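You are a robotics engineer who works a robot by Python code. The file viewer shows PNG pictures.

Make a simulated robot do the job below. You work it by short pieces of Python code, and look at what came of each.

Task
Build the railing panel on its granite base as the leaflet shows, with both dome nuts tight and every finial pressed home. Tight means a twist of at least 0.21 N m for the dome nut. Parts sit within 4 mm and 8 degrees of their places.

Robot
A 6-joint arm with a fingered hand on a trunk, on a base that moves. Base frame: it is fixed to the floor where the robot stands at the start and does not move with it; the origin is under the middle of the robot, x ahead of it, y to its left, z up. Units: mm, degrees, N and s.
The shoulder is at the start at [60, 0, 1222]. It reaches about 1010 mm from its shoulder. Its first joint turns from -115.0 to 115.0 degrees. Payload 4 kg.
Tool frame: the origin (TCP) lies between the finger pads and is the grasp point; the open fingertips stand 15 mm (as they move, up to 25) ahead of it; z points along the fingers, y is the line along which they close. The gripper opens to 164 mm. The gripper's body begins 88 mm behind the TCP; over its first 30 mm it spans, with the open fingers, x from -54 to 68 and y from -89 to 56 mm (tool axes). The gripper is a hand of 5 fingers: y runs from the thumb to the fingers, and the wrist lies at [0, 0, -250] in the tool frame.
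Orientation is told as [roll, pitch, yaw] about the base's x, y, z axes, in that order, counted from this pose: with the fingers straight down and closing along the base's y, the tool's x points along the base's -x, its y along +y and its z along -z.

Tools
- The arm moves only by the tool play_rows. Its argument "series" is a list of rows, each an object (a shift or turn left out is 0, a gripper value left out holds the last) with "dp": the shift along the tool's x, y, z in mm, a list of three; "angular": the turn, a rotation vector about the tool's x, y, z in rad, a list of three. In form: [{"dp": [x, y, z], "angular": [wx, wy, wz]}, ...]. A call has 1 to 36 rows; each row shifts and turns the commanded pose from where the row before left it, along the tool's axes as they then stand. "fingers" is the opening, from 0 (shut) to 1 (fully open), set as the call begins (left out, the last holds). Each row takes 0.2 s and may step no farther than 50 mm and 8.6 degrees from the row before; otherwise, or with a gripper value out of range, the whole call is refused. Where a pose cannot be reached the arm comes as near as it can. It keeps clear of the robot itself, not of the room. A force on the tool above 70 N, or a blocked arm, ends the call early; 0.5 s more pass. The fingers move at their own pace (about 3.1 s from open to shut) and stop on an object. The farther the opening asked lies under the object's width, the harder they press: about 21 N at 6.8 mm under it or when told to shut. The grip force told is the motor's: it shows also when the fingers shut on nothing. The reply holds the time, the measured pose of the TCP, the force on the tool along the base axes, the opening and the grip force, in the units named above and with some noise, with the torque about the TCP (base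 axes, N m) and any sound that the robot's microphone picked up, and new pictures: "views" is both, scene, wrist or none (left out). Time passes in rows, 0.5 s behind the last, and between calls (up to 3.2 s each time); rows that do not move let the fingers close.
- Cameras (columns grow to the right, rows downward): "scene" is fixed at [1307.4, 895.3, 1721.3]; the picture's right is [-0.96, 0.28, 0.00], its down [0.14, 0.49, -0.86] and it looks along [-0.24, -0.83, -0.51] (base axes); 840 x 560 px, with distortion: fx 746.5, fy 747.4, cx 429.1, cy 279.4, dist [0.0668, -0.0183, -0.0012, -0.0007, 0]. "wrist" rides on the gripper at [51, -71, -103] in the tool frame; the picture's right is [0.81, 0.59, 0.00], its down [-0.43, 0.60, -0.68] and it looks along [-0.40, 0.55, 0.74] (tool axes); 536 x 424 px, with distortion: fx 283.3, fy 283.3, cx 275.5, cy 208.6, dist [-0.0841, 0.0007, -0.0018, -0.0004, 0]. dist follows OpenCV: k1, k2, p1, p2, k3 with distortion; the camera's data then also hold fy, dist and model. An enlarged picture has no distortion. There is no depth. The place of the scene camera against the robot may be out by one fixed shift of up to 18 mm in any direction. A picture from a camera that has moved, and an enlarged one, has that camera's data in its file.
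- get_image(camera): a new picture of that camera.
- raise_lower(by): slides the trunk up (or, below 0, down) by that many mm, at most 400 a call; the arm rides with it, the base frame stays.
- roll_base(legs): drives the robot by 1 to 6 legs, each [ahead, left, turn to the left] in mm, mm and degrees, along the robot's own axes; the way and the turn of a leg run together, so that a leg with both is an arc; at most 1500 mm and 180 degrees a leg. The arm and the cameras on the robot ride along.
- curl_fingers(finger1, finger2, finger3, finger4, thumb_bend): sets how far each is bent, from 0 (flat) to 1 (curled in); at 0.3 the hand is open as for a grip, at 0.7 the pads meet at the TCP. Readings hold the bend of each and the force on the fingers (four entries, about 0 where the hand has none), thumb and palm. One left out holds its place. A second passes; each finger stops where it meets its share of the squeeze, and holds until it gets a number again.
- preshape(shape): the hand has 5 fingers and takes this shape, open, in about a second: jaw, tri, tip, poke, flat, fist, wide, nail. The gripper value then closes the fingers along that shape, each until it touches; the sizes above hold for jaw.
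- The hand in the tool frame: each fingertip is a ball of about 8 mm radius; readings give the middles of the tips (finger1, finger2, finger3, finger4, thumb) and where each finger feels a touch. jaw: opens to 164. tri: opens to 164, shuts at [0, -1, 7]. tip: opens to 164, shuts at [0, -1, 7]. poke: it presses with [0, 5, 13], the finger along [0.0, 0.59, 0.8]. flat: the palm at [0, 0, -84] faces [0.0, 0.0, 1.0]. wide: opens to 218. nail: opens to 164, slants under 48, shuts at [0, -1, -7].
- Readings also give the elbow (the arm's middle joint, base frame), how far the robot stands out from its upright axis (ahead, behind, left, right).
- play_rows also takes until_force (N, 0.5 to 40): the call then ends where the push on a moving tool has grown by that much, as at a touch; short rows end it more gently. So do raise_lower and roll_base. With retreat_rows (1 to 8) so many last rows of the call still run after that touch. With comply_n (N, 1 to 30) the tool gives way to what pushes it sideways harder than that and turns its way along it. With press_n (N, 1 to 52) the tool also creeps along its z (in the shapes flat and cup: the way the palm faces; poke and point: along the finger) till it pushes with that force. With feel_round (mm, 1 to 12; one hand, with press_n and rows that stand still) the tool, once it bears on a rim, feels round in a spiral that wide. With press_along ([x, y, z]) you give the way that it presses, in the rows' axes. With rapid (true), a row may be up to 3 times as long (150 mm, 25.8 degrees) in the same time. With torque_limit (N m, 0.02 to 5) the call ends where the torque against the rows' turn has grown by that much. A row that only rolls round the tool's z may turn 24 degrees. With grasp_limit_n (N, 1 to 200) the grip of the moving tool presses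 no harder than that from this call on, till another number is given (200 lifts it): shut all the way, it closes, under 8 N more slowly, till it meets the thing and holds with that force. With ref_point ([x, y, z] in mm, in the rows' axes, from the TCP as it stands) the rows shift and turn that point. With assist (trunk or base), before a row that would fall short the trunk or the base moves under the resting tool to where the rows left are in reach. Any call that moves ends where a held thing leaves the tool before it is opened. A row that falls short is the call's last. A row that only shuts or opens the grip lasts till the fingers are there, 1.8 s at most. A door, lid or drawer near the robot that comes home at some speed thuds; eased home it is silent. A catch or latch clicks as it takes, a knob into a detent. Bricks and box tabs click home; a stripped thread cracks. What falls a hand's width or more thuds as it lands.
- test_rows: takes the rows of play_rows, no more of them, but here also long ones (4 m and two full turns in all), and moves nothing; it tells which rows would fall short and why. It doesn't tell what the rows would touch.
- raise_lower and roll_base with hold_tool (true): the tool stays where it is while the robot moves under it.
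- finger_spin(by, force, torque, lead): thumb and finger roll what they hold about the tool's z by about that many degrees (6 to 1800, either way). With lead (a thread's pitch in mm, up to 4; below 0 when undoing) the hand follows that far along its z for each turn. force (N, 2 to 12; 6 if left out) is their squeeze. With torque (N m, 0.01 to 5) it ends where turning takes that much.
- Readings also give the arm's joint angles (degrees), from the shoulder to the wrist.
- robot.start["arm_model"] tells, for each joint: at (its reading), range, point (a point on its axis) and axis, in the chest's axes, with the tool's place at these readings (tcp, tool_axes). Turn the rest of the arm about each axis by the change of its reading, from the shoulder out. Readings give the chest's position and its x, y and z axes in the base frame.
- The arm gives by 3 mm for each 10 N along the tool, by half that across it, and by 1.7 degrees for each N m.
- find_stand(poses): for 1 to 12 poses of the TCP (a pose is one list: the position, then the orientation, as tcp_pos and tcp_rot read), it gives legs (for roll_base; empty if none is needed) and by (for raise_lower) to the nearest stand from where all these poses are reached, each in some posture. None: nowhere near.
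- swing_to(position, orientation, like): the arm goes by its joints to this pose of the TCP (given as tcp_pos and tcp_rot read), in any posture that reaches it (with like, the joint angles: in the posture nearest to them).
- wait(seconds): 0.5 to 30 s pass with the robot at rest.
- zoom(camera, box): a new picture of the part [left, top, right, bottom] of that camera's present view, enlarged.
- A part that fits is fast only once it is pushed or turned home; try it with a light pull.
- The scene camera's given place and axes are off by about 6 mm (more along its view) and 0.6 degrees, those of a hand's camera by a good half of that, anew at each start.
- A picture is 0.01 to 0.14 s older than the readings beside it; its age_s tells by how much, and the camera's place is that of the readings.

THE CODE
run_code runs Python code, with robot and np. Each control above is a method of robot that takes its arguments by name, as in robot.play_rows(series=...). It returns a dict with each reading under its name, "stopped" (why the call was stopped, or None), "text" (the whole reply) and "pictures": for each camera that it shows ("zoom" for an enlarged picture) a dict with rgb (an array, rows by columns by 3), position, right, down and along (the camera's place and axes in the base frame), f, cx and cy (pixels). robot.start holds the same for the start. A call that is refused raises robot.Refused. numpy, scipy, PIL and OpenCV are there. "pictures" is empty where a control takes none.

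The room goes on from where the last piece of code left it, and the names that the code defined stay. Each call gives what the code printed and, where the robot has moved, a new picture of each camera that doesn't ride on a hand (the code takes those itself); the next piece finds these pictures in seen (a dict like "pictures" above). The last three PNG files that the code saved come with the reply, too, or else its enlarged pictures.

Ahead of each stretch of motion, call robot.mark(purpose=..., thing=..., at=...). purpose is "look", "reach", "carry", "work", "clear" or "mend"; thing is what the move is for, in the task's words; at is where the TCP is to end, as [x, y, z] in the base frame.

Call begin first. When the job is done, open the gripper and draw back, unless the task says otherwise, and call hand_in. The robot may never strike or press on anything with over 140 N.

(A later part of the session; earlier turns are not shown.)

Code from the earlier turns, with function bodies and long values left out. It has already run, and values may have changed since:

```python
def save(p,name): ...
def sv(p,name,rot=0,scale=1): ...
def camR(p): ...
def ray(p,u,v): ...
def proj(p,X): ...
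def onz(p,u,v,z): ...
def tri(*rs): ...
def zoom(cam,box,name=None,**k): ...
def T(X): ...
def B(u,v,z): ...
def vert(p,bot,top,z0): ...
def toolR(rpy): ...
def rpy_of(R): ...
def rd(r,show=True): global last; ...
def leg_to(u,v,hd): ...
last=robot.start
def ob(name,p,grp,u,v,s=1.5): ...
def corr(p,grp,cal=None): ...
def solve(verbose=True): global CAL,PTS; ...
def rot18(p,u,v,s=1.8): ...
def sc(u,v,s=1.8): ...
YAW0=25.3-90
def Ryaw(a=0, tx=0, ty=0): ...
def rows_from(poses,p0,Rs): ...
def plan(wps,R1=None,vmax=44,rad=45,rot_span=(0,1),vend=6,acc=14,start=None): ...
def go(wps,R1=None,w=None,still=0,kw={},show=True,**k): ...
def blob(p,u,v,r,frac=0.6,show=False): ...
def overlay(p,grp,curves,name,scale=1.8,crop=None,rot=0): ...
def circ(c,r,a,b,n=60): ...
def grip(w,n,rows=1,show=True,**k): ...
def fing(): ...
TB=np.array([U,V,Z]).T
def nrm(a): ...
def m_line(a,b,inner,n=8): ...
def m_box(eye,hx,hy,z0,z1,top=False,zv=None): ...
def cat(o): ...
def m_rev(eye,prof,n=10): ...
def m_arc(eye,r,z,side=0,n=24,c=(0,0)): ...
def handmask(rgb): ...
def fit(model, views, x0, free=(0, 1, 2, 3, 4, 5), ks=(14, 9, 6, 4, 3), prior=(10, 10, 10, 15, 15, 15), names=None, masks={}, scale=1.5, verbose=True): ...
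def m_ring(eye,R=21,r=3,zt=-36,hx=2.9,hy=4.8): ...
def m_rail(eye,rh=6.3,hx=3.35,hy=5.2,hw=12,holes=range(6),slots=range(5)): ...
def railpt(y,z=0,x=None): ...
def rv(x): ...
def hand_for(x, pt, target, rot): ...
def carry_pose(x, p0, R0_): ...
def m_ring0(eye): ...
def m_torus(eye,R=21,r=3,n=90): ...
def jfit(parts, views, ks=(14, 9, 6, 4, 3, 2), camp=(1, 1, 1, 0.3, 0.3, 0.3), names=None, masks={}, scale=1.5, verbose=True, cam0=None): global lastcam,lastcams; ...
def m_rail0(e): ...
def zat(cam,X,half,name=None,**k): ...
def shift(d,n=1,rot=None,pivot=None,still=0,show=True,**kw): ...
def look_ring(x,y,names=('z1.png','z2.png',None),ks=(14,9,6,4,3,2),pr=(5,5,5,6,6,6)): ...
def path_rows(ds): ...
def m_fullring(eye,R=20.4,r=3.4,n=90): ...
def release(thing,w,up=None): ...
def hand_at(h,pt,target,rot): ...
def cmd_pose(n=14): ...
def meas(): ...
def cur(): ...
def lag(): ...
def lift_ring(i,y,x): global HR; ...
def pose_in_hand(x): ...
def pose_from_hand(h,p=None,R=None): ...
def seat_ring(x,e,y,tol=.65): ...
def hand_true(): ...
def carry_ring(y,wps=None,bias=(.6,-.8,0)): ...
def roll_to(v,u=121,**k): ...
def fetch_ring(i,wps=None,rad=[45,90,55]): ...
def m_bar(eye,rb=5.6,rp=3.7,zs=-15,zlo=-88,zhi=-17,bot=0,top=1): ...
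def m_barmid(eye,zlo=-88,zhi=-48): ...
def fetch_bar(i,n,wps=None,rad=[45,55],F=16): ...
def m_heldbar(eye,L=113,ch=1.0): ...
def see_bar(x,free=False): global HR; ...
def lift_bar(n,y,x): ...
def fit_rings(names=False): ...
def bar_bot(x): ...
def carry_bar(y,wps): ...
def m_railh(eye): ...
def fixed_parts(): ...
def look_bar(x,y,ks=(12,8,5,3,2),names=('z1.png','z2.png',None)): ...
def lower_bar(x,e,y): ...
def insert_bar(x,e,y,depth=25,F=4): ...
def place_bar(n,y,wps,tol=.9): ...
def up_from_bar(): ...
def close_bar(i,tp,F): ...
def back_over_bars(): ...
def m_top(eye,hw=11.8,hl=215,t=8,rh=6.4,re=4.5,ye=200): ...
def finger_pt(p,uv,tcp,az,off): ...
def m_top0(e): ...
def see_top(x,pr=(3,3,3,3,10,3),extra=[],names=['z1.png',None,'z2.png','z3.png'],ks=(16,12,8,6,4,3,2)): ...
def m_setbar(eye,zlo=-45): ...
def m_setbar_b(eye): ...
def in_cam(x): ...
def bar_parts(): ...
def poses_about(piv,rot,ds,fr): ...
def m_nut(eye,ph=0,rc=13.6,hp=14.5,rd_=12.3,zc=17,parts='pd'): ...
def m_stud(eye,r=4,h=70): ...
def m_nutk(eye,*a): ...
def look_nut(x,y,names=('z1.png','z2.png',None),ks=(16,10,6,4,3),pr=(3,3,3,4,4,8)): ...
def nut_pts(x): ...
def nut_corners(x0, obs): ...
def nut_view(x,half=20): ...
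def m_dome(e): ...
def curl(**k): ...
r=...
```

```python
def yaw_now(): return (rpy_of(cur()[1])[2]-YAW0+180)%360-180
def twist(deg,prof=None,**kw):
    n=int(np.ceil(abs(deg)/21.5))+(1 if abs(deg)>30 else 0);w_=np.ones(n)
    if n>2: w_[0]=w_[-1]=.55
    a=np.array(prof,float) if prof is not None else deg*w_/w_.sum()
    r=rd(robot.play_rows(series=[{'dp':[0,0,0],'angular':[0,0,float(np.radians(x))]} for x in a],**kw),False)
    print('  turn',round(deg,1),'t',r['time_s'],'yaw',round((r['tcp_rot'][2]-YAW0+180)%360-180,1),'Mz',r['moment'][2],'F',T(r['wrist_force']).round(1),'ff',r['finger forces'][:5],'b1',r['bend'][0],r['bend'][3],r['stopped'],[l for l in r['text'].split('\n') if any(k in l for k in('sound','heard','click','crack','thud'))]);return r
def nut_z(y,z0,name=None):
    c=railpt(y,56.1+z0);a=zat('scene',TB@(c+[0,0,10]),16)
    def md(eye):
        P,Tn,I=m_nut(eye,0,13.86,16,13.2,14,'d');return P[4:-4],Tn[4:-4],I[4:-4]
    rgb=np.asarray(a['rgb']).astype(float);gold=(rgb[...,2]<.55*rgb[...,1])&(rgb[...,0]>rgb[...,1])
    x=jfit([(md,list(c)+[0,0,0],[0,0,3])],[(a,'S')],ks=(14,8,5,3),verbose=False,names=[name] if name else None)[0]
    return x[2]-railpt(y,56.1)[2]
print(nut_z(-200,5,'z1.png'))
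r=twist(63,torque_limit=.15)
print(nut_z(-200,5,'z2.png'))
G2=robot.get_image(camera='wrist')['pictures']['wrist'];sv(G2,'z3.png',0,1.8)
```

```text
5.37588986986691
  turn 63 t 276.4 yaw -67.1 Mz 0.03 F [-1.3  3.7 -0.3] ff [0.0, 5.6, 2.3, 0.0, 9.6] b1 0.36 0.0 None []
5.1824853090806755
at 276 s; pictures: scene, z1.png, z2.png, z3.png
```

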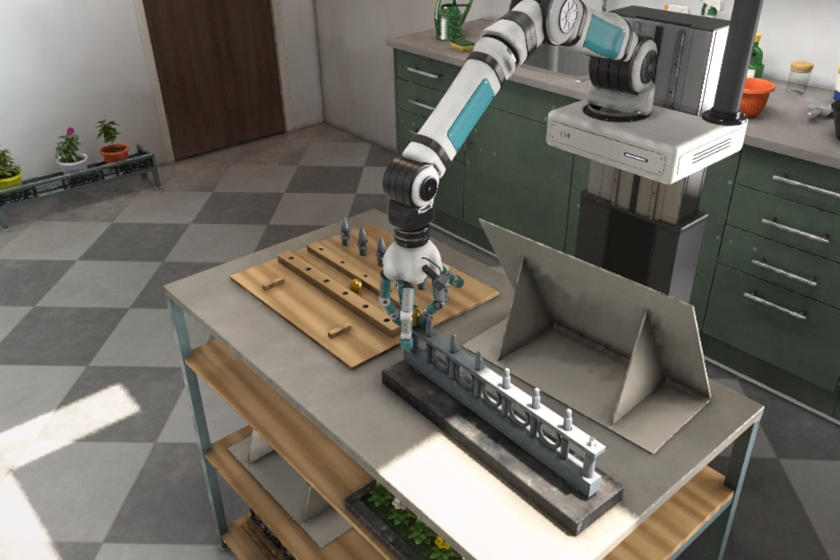

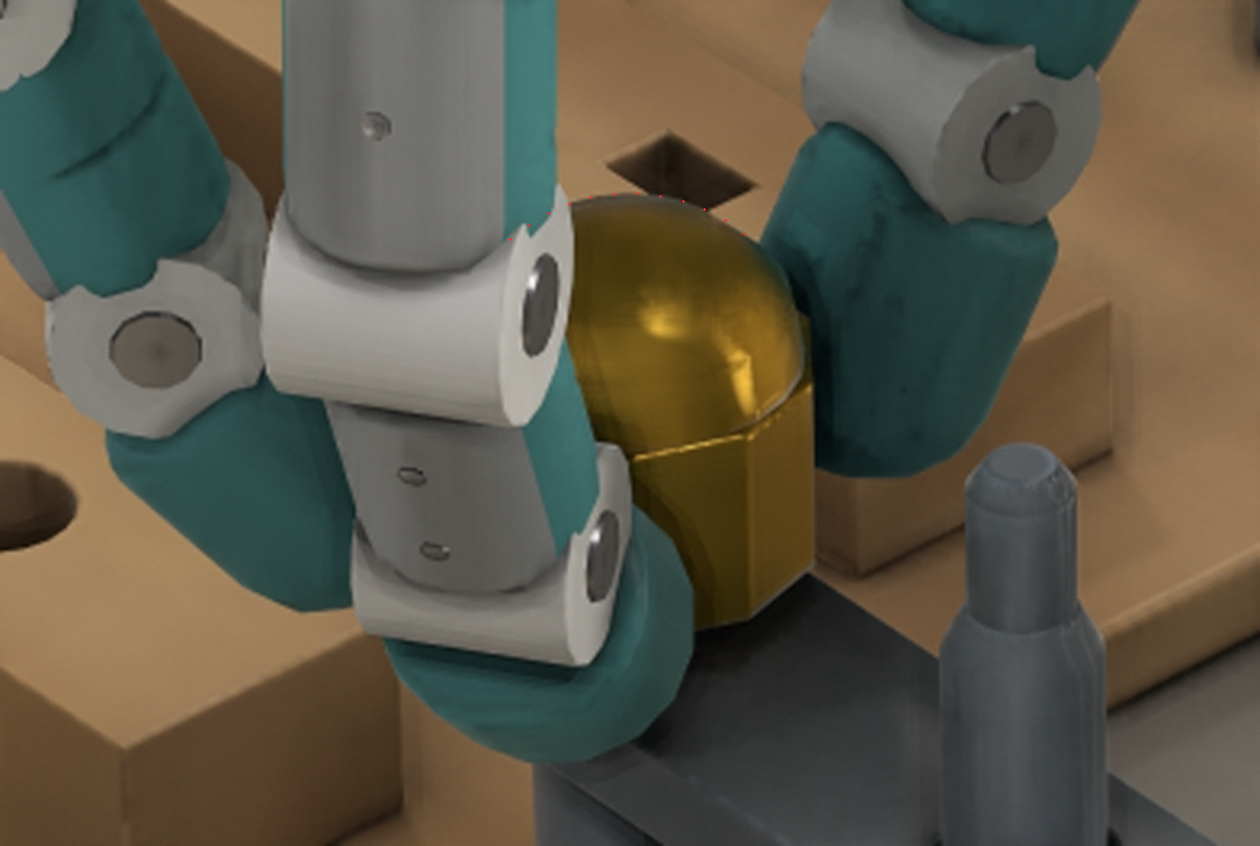

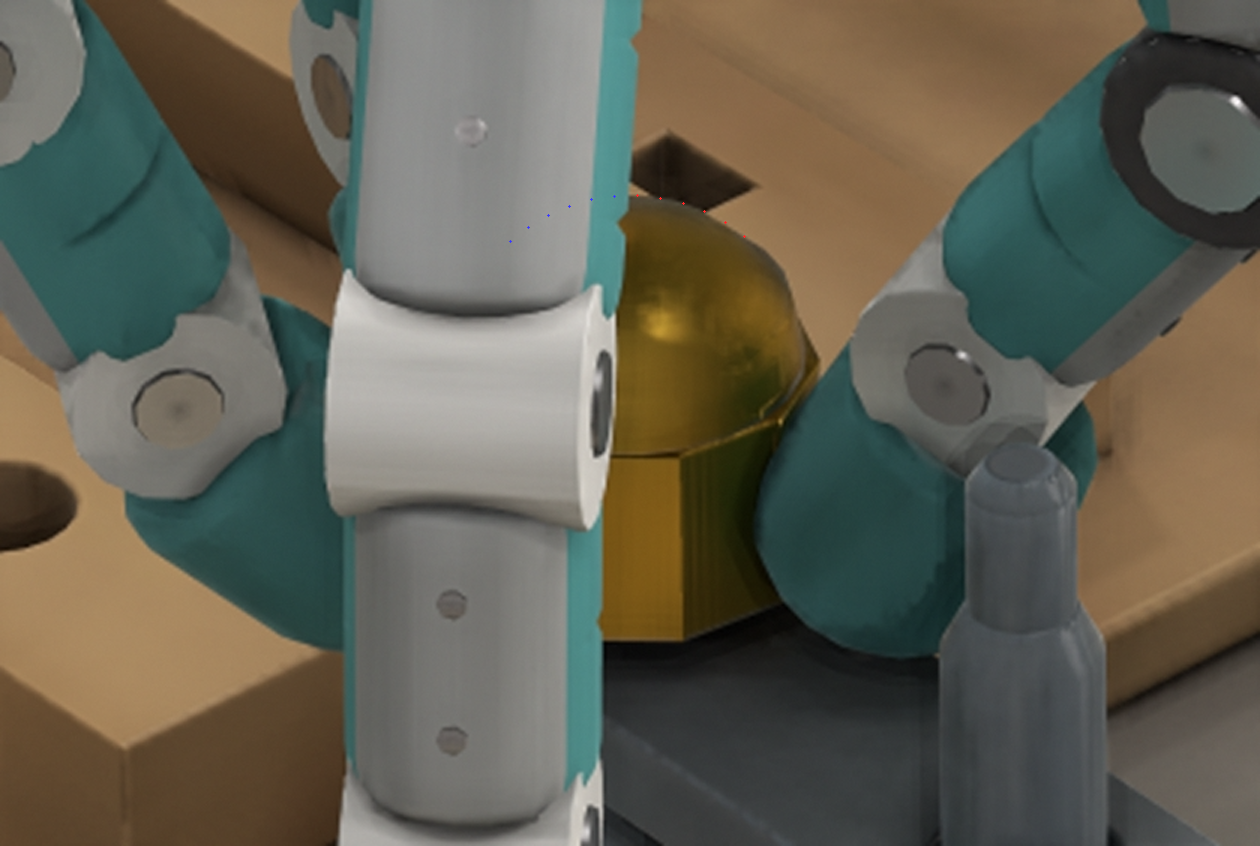

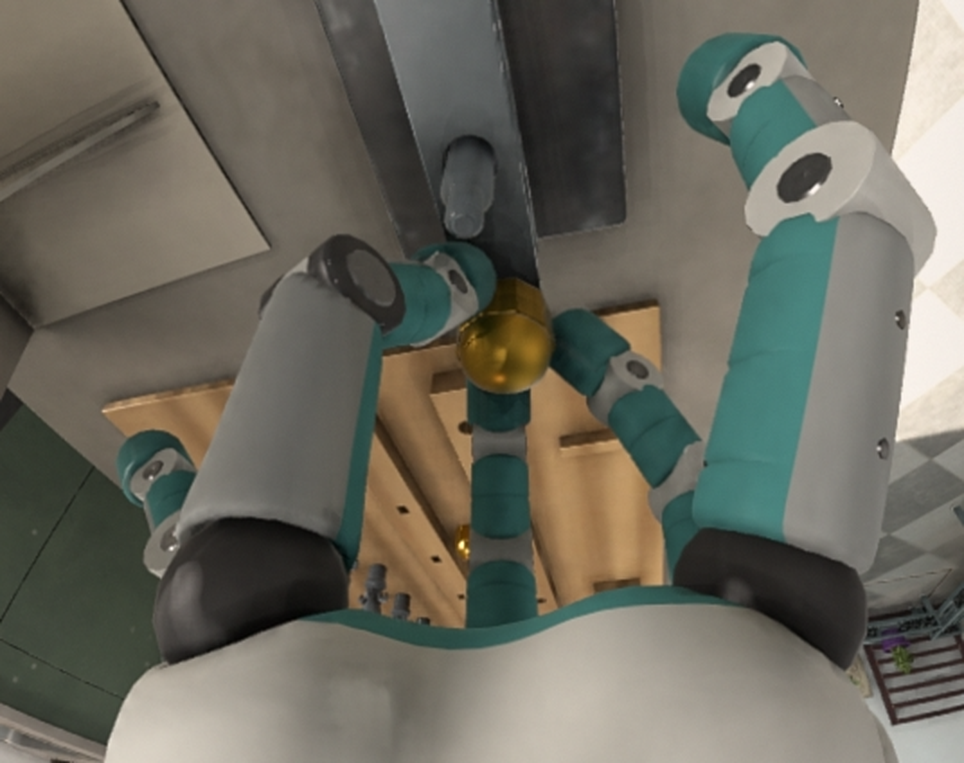

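```python
def open3():
    r=curl(finger2=.605,finger3=.605,thumb_bend=.605)
    if max(r['finger forces'][:5])>.6 or max(r['bend'][i] for i in(1,2,4))>.625: r=rd(robot.wait(seconds=.5),False);print('  waited',r['bend'],r['finger forces'])
    assert max(r['finger forces'][:5])<.6
def close3(f=.675,t=.66): return curl(finger2=f,finger3=f,thumb_bend=t)
def stroke(y,a0,a1,z,fi=0,tq=.15):
    open3();assert .33<last['bend'][fi]<.44
    r=twist(yaw_now()-a0);assert not r['stopped']
    close3();assert .33<last['bend'][fi]<.44
    r=twist(yaw_now()-a1,torque_limit=tq)
    z=nut_z(y,z-.33,'z1.png');print('nut over seat',round(z,2));return z,r
z=5.18
for k in range(2):
    z,r=stroke(-200,28,-67,z)
    if r['stopped']:break
```

```text
t 277.6 bend [0.39, 0.6, 0.6, 0.0, 0.6] ff [0.0, 0.0, 0.0, 0.1, 0.0, 0.1] gf 0.0 F [ 0.2 -0.5  0.4] None
  turn -95.0 t 279.2 yaw 28.2 Mz -0.01 F [ 0.5  0.5 -0.4] ff [0.1, 0.0, 0.0, 0.0, 0.0] b1 0.39 0.0 None []
  t 280.5 bend [0.39, 0.63, 0.62, 0.0, 0.67] ff [0.0, 3.0, 2.8, 0.1, 8.7, 0.0] gf 6.8 F [-2.9 -1.9  2.3] None
  turn 95.0 t 282.1 yaw -67.2 Mz 0.02 F [-0.9  0.9 -0.2] ff [0.0, 2.7, 2.7, 0.0, 4.8] b1 0.39 0.0 None []
nut over seat 4.87
  t 283.3 bend [0.39, 0.58, 0.57, 0.0, 0.6] ff [0.0, 0.1, 0.1, 0.0, 0.0, 0.1] gf 0.0 F [ 0.5  0.2 -0.6] None
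  turn -95.0 t 285.1 yaw 27.9 Mz 0.02 F [-0.   0.4 -0.3] ff [0.0, 0.1, 0.0, 0.0, 0.0] b1 0.39 0.0 None []
  t 286.4 bend [0.39, 0.63, 0.63, 0.0, 0.66] ff [0.1, 2.5, 2.6, 0.0, 6.9, 0.0] gf 5.7 F [-3.2 -1.1  0.8] None
  turn 94.9 t 288.1 yaw -67.0 Mz 0.05 F [-1.4  3.  -0.3] ff [0.0, 3.5, 3.1, 0.0, 8.0] b1 0.39 0.0 None []
nut over seat 4.5
at 288 s; pictures: scene, z1.png
```

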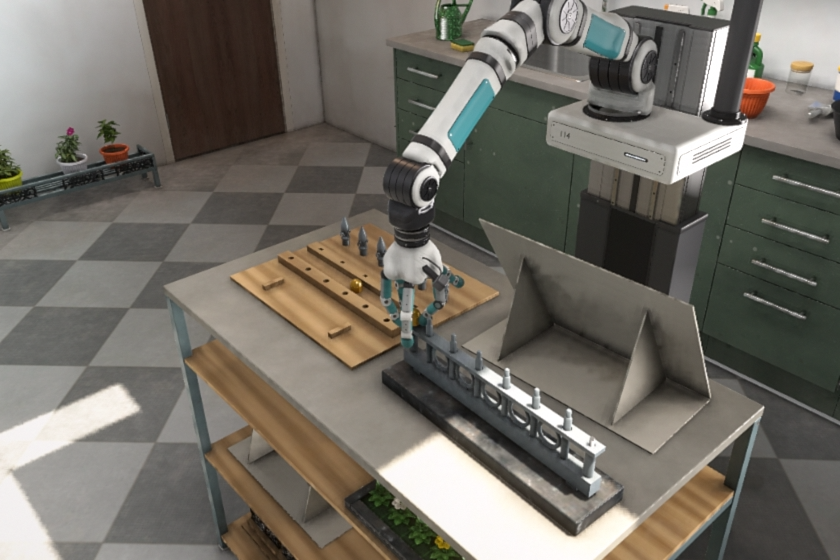

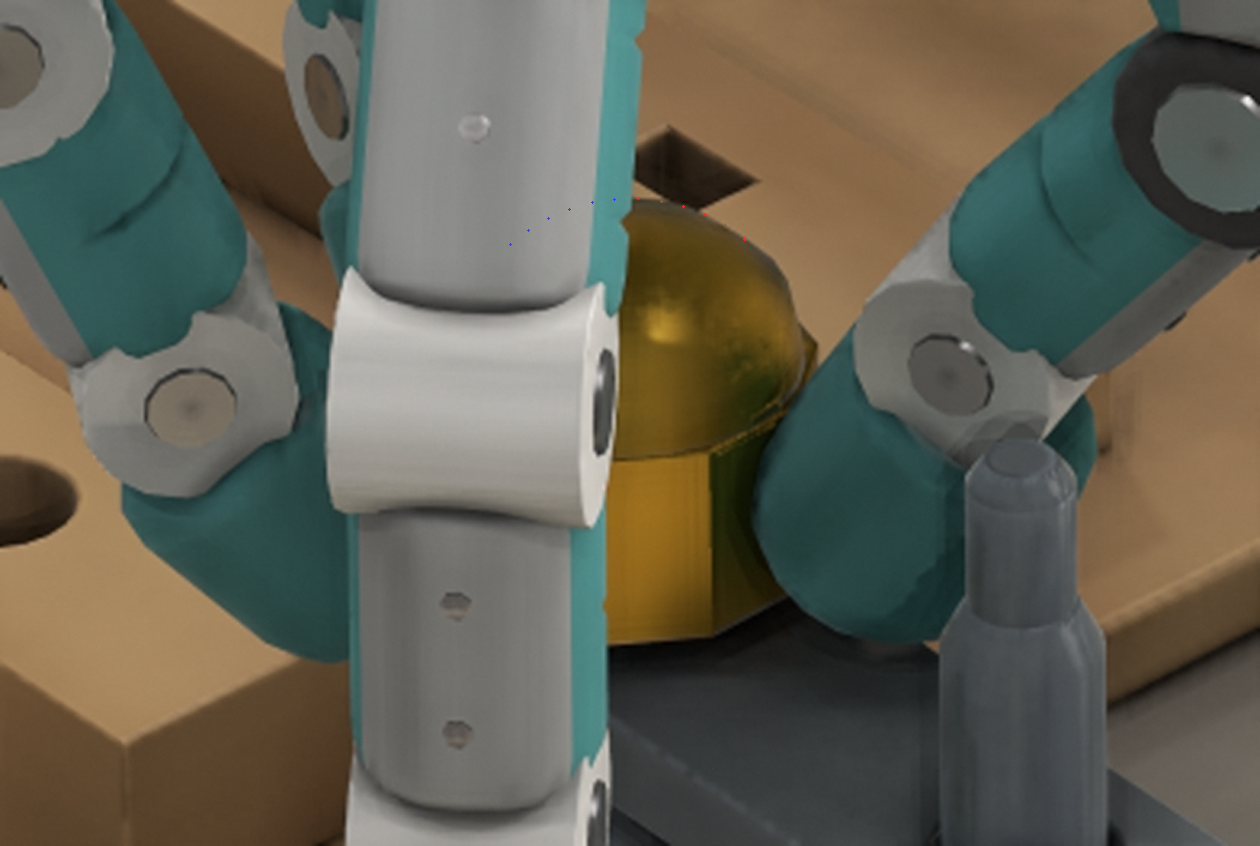

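```python
def twist(deg,dz=0,slow=False,**kw):
    s=np.sign(deg);D=abs(deg);rows=[]
    if dz: rows.append({'dp':[0,0,float(dz)],'angular':[0,0,float(s*np.radians(8))]});D-=8
    if slow: n=int(np.ceil(D/slow));a=[D/n]*n
    else:
        n=int(np.ceil((D+18)/23.5));w_=np.ones(n)
        if n>2: w_[-1]=.62;w_[0]=1 if dz else .62
        a=D*w_/w_.sum()
    rows+=[{'dp':[0,0,0],'angular':[0,0,float(s*np.radians(x))]} for x in a]
    r=rd(robot.play_rows(series=rows,**kw),False)
    print('  turn',round(deg,1),'t',r['time_s'],'yaw',round((r['tcp_rot'][2]-YAW0+180)%360-180,1),'z',r['tcp_pos'][2],'Mz',r['moment'][2],'F',T(r['wrist_force']).round(1),'ff',r['finger forces'][:5],r['stopped'],[l for l in r['text'].split('\n') if any(k in l for k in('sound','heard','click','crack','thud'))]);return r
def curl(**k): return rd(robot.curl_fingers(**k),False)
def stroke(y,a0,a1,z,fi=0,tq=.15,dz=0,slow=False):
    open3();assert .33<last['bend'][fi]<.44
    r=twist(yaw_now()-a0,dz);assert not r['stopped']
    close3(.68,.655);assert .33<last['bend'][fi]<.44
    r=twist(yaw_now()-a1,torque_limit=tq,slow=slow)
    z=nut_z(y,z-.33,'z1.png');print('nut over seat',round(z,2));return z,r
for k in range(12):
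    z,r=stroke(-200,28,-67,z,dz=1.2 if k==4 else 0)
    if r['stopped'] or z<1.0:break
```

```text
turn -95.0 t 290.7 yaw 28.1 z 991.7 Mz 0.01 F [-1.  -0.4  0.7] ff [0.0, 0.0, 0.1, 0.1, 0.0] None []
  turn 95.1 t 293.4 yaw -67.2 z 993.0 Mz 0.03 F [0.5 1.4 0.2] ff [0.1, 3.1, 2.7, 0.1, 4.7] None []
nut over seat 4.28
  turn -95.0 t 296.1 yaw 28.1 z 992.9 Mz 0.02 F [-0.  -0.1  0.5] ff [0.0, 0.0, 0.0, 0.0, 0.1] None []
  turn 95.0 t 299.0 yaw -67.2 z 993.5 Mz 0.08 F [-0.1  1.2 -0.5] ff [0.0, 2.6, 2.3, 0.0, 4.5] None []
nut over seat 3.95
  turn -95.0 t 301.6 yaw 28.3 z 993.5 Mz -0.02 F [-0.3 -0.8  0.3] ff [0.1, 0.0, 0.0, 0.0, 0.0] None []
  turn 95.0 t 304.3 yaw -67.1 z 993.8 Mz 0.02 F [-0.   1.3  0.4] ff [0.0, 4.0, 2.8, 0.0, 5.3] None []
nut over seat 3.62
  turn -95.0 t 307.1 yaw 28.3 z 992.5 Mz 0.01 F [-0.5 -0.8 -0.3] ff [0.0, 0.0, 0.0, 0.0, 0.0] None []
  turn 95.1 t 309.8 yaw -67.1 z 991.6 Mz 0.05 F [-0.5 -0.4  0.7] ff [0.1, 3.0, 3.5, 0.0, 4.4] None []
nut over seat 3.29
  turn -95.0 t 312.8 yaw 28.1 z 990.6 Mz -0.01 F [ 0.7  0.  -0.6] ff [0.0, 0.0, 0.0, 0.0, 0.0] None []
  turn 95.0 t 315.7 yaw -67.1 z 992.1 Mz 0.01 F [3.4 0.1 1.8] ff [0.1, 3.8, 2.8, 0.1, 4.1] None []
nut over seat 3.0
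  turn -95.0 t 318.3 yaw 28.3 z 991.6 Mz -0.03 F [-0.5 -0.3 -0.4] ff [0.0, 0.0, 0.0, 0.0, 0.1] None []
  turn 95.0 t 321.1 yaw -67.1 z 992.3 Mz 0.02 F [ 0.1 -0.9  0.7] ff [0.0, 2.9, 3.4, 0.0, 4.0] None []
nut over seat 2.67
  turn -95.0 t 323.9 yaw 28.1 z 992.4 Mz 0.02 F [-0.4  0.1  0.8] ff [0.0, 0.0, 0.0, 0.0, 0.1] None []
  turn 95.0 t 326.6 yaw -67.0 z 991.8 Mz 0.01 F [0.4 1.7 0.6] ff [0.0, 2.8, 1.9, 0.0, 4.1] None []
nut over seat 2.4
  turn -94.9 t 329.3 yaw 28.1 z 991.2 Mz 0.03 F [ 0.3 -0.1 -0.5] ff [0.0, 0.1, 0.1, 0.0, 0.0] None []
  turn 94.9 t 332.0 yaw -67.1 z 991.9 Mz 0.06 F [-1.2  1.1  0.5] ff [0.0, 3.7, 3.2, 0.1, 6.1] None []
nut over seat 2.05
  turn -95.0 t 334.7 yaw 28.2 z 991.9 Mz 0.02 F [-0.8  0.7  0.1] ff [0.1, 0.0, 0.0, 0.0, 0.0] None []
  turn 95.0 t 337.4 yaw -67.3 z 992.1 Mz 0.01 F [0.8 0.6 2.8] ff [0.0, 3.7, 2.7, 0.1, 5.4] None []
nut over seat 1.76
  turn -95.0 t 340.0 yaw 28.1 z 991.4 Mz -0.01 F [ 0.2 -1.3  0.7] ff [0.0, 0.1, 0.0, 0.0, 0.0] None []
  turn 94.9 t 342.6 yaw -67.1 z 991.3 Mz 0.03 F [ 1.3 -0.4  0.4] ff [0.0, 3.6, 2.8, 0.1, 3.7] None []
nut over seat 1.45
  turn -94.9 t 345.4 yaw 28.1 z 990.6 Mz -0.01 F [-1.  -0.2 -0.9] ff [0.1, 0.1, 0.0, 0.1, 0.1] None []
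  turn 94.9 t 348.0 yaw -67.2 z 991.3 Mz 0.03 F [0.  1.  0.4] ff [0.0, 3.5, 2.6, 0.0, 4.9] None []
nut over seat 1.16
  turn -94.9 t 350.7 yaw 28.2 z 992.1 Mz -0.01 F [-0.2  1.1  0.2] ff [0.0, 0.1, 0.0, 0.0, 0.0] None []
  turn 95.0 t 353.5 yaw -67.3 z 991.7 Mz 0.04 F [ 1.3 -0.2  0.1] ff [0.1, 2.7, 2.1, 0.0, 2.1] None []
nut over seat 0.8
at 353 s; pictures: scene, z1.png
```

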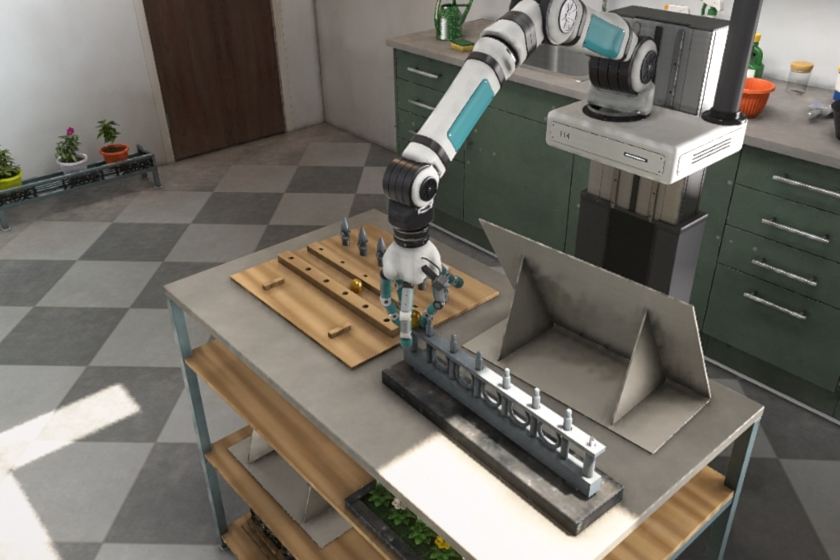

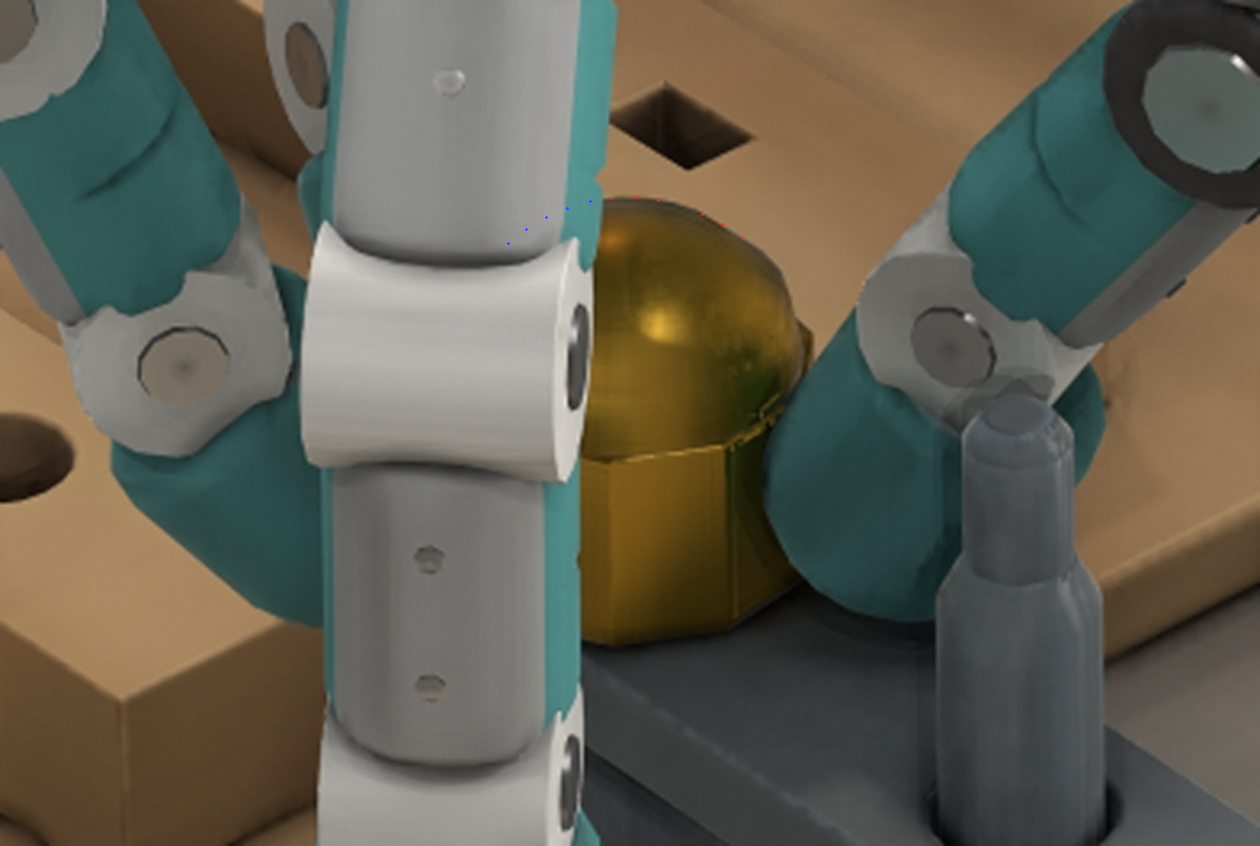

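```python
def tight_stroke(y,a0,a1,z,fi=0,dz=0,tq=.28,slow=9):
    open3();assert .33<last['bend'][fi]<.44
    r=twist(yaw_now()-a0,dz,grasp_limit_n=24);assert not r['stopped']
    r=close3(.74,.74);print('  grip',r['bend'],r['finger forces'],r['finger_force'],T(r['wrist_force']).round(1),r['moment']);assert .33<last['bend'][fi]<.44
    r=twist(yaw_now()-a1,torque_limit=tq,slow=slow)
    z=nut_z(y,z-.2,'z1.png');print('nut over seat',round(z,2));return z,r
z,r=tight_stroke(-200,28,-67,z,dz=1.2);print(r['text'])
```

```text
turn -95.0 t 356.4 yaw 28.2 z 990.6 Mz -0.02 F [-0.3 -0.1 -0.1] ff [0.1, 0.0, 0.0, 0.0, 0.0] None []
  grip [0.39, 0.62, 0.62, 0.0, 0.7] [0.0, 4.7, 4.2, 0.1, 12.5, 0.0] 10.4 [-5.3 -2.   4.3] [0.0, 0.0, 0.01]
  turn 95.1 t 360.1 yaw -66.7 z 991.5 Mz 0.02 F [-2.8  5.1  3.9] ff [0.1, 4.9, 4.5, 0.1, 14.9] None []
nut over seat 0.54
time_s: 360.1
tcp_pos: [1028.1, -181.4, 991.5]
tcp_rot: [0.0, -0.2, -131.4]
wrist_force: [-4.7, 3.4, 3.9]
moment: [0.04, 0.08, 0.02]
width: 53.4
finger_force: 12.1
shape: fingers
bend: [0.39, 0.62, 0.62, 0.0, 0.7]
finger forces: [0.1, 4.9, 4.5, 0.1, 14.9, 0.1]
fingertips: [[67.9, -22.5, 5.4], [12.7, 16.5, 9.5], [-11.8, 16.9, 9.0], [-111.3, -36.6, -9.9], [-0.3, -16.0, 9.3]]
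touch: [-, [8.4, 12.6, 9.4], [-7.9, 13.3, 9.7], -, [0.0, -11.0, 11.4]]
joint angles: [-7.6, 58.4, 0.0, 66.6, 0.1, 55.1, 74.3]
elbow: [730.1, -373.3, 1441.7]
joints allow a turn about the tool's z of: [90.0, -240.0]
trunk travel left (down, up): [-820.0, 170.0]
robot x, y, heading: [409.4, -577.8, 25.1]
stands out: [804.0, 338.0, 308.0, 308.0]
chest position: [408.1, -571.6, 1290.8]
chest axes: [[0.9039, 0.4277, -0.0016], [-0.4277, 0.9039, -0.0019], [0.0007, 0.0024, 1.0]]
at 360 s; pictures: scene, z1.png
```

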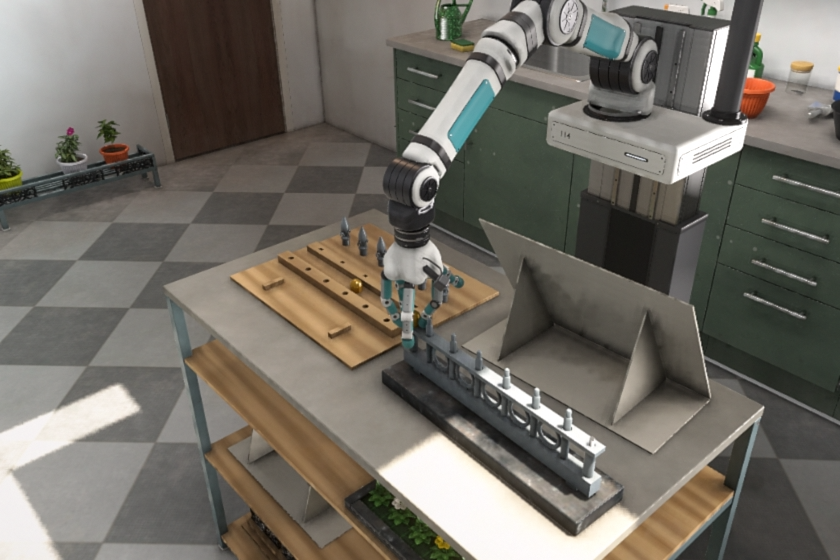

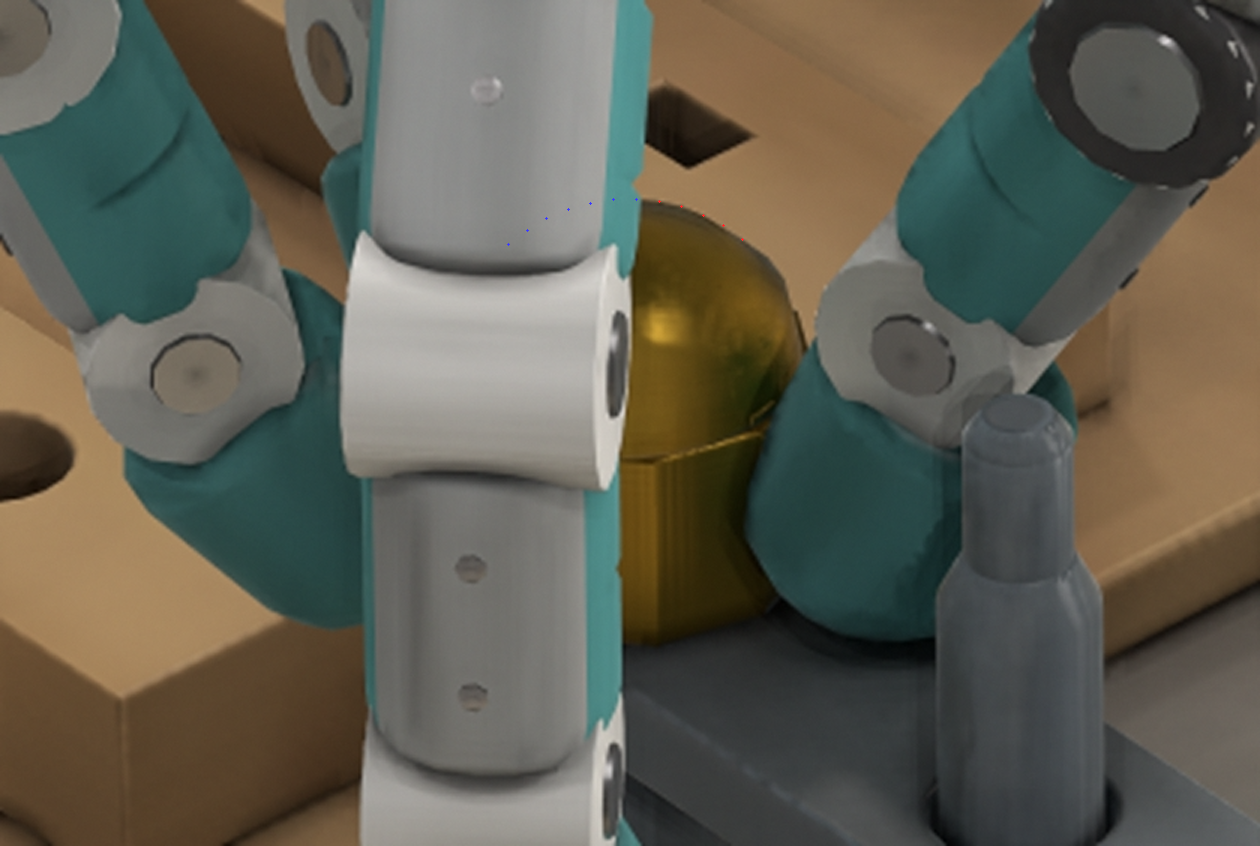

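```python
import inspect
z,r=tight_stroke(-200,28,-67,z)
print(r['text'])
```

```text
turn -95.0 t 362.8 yaw 28.3 z 990.8 Mz 0.01 F [-0.7  0.2  0.2] ff [0.0, 0.0, 0.0, 0.1, 0.0] None []
  grip [0.39, 0.62, 0.63, 0.0, 0.7] [0.1, 4.9, 4.3, 0.1, 12.3, 0.0] 10.3 [-4.6 -2.8  5.7] [-0.08, 0.11, -0.02]
  turn 95.0 t 367.0 yaw -65.7 z 992.2 Mz 0.23 F [-2.6  2.   1.2] ff [0.0, 8.2, 5.0, 0.0, 12.0] stopped in row 11: the torque grew by the amount asked; the commanded pose is now the measured one []
nut over seat 0.25
time_s: 367.0
tcp_pos: [1026.3, -183.2, 992.2]
tcp_rot: [0.0, -0.5, -130.4]
wrist_force: [-3.2, 0.7, 1.2]
moment: [-0.02, -0.03, 0.23]
width: 53.5
finger_force: 12.1
shape: fingers
bend: [0.39, 0.61, 0.63, 0.0, 0.7]
finger forces: [0.0, 8.2, 5.0, 0.0, 12.0, 0.1]
fingertips: [[67.9, -22.5, 5.4], [17.4, 14.2, 10.4], [-8.5, 19.2, 9.7], [-111.3, -36.6, -9.9], [-0.4, -15.4, 10.3]]
touch: [-, [11.9, 13.6, 10.8], [-7.0, 12.4, 10.2], -, [1.7, -10.5, 9.4]]
joint angles: [-7.7, 58.1, 0.0, 67.1, -0.1, 55.1, 73.5]
elbow: [727.7, -375.6, 1446.4]
joints allow a turn about the tool's z of: [90.0, -240.0]
trunk travel left (down, up): [-820.0, 170.0]
robot x, y, heading: [409.5, -577.8, 25.1]
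stands out: [801.0, 338.0, 308.0, 308.0]
chest position: [409.4, -572.8, 1290.5]
chest axes: [[0.9041, 0.4274, -0.0019], [-0.4274, 0.9041, -0.0014], [0.0011, 0.0021, 1.0]]
stopped in row 11: the torque grew by the amount asked; the commanded pose is now the measured one
at 367 s; pictures: scene, z1.png
```

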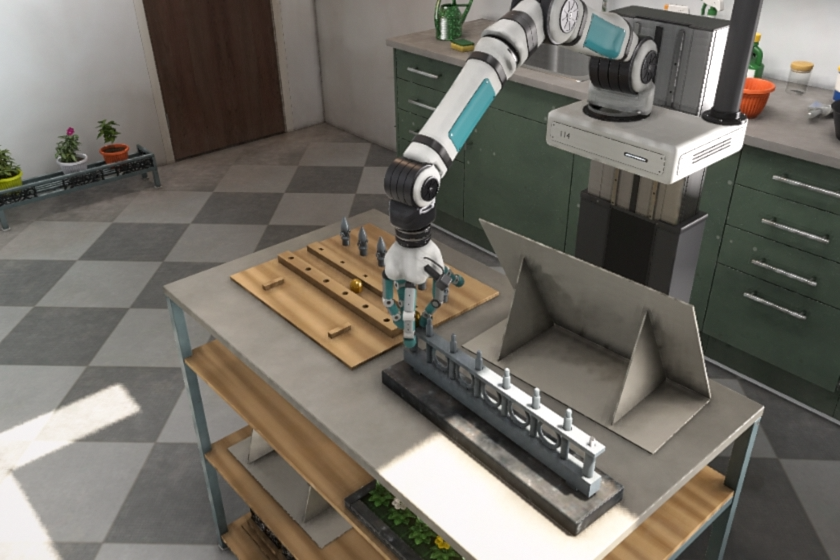

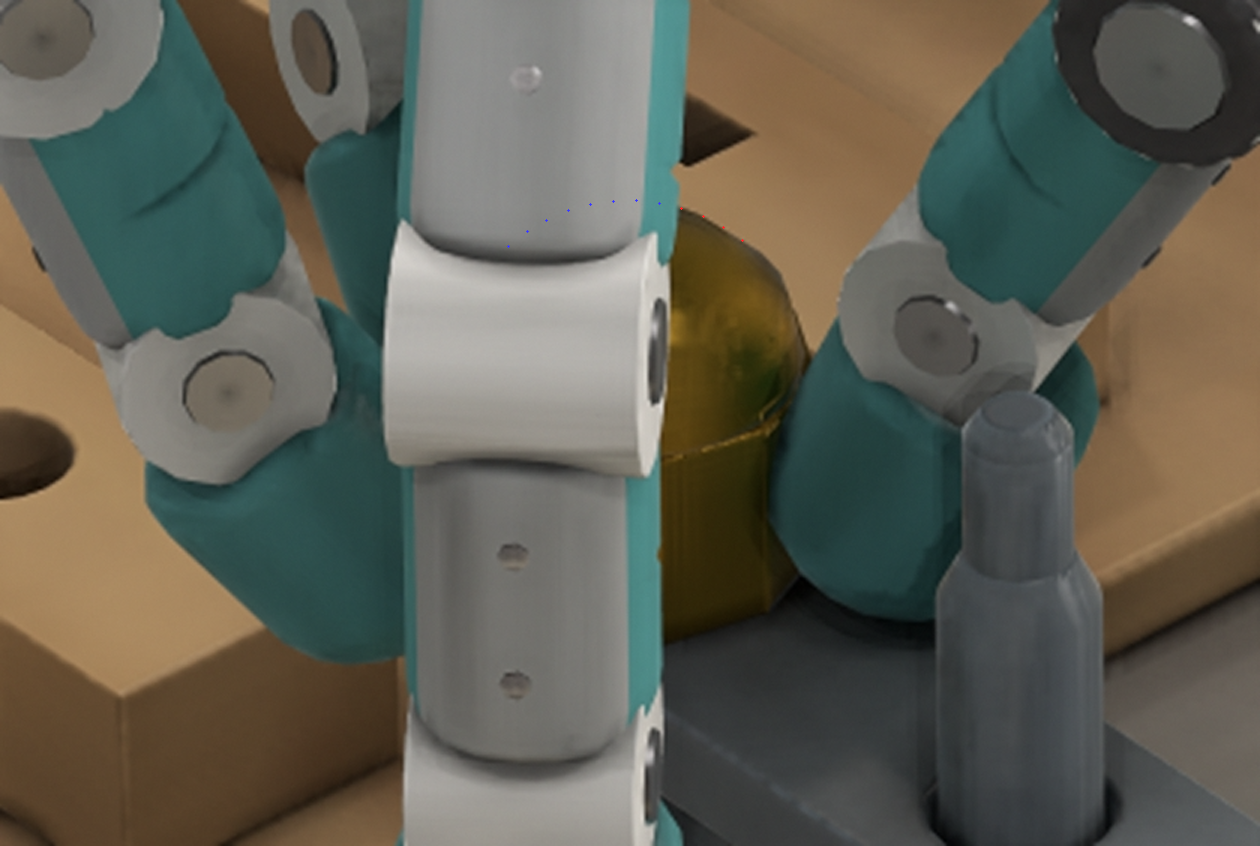

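```python
r=twist(7,torque_limit=.08,slow=1.8)
print(r['text'])
```

```text
turn 7 t 368.2 yaw -72.4 z 992.2 Mz 0.3 F [-0.7  4.1  1.6] ff [0.1, 8.9, 5.0, 0.0, 12.7] None []
time_s: 368.2
tcp_pos: [1026.1, -183.1, 992.2]
tcp_rot: [0.0, -0.4, -137.1]
wrist_force: [-2.4, 3.4, 1.6]
moment: [-0.01, -0.08, 0.3]
width: 53.5
finger_force: 13.0
shape: fingers
bend: [0.39, 0.61, 0.63, 0.0, 0.7]
finger forces: [0.1, 8.9, 5.0, 0.0, 12.7, 0.0]
fingertips: [[67.9, -22.5, 5.4], [17.6, 13.4, 11.2], [-8.5, 19.2, 9.7], [-111.3, -36.6, -9.9], [-0.4, -15.4, 10.3]]
touch: [-, [12.8, 12.2, 10.2], [-6.7, 12.4, 10.3], -, [1.5, -11.4, 9.3]]
joint angles: [-7.7, 57.9, 0.0, 67.4, 0.0, 54.9, 80.1]
elbow: [730.8, -378.5, 1447.2]
joints allow a turn about the tool's z of: [90.0, -250.0]
trunk travel left (down, up): [-820.0, 170.0]
robot x, y, heading: [409.4, -577.8, 25.1]
stands out: [807.0, 338.0, 308.0, 308.0]
chest position: [409.4, -572.4, 1290.6]
chest axes: [[0.9039, 0.4277, -0.0021], [-0.4277, 0.9039, -0.0017], [0.0012, 0.0024, 1.0]]
at 368 s; pictures: scene
```

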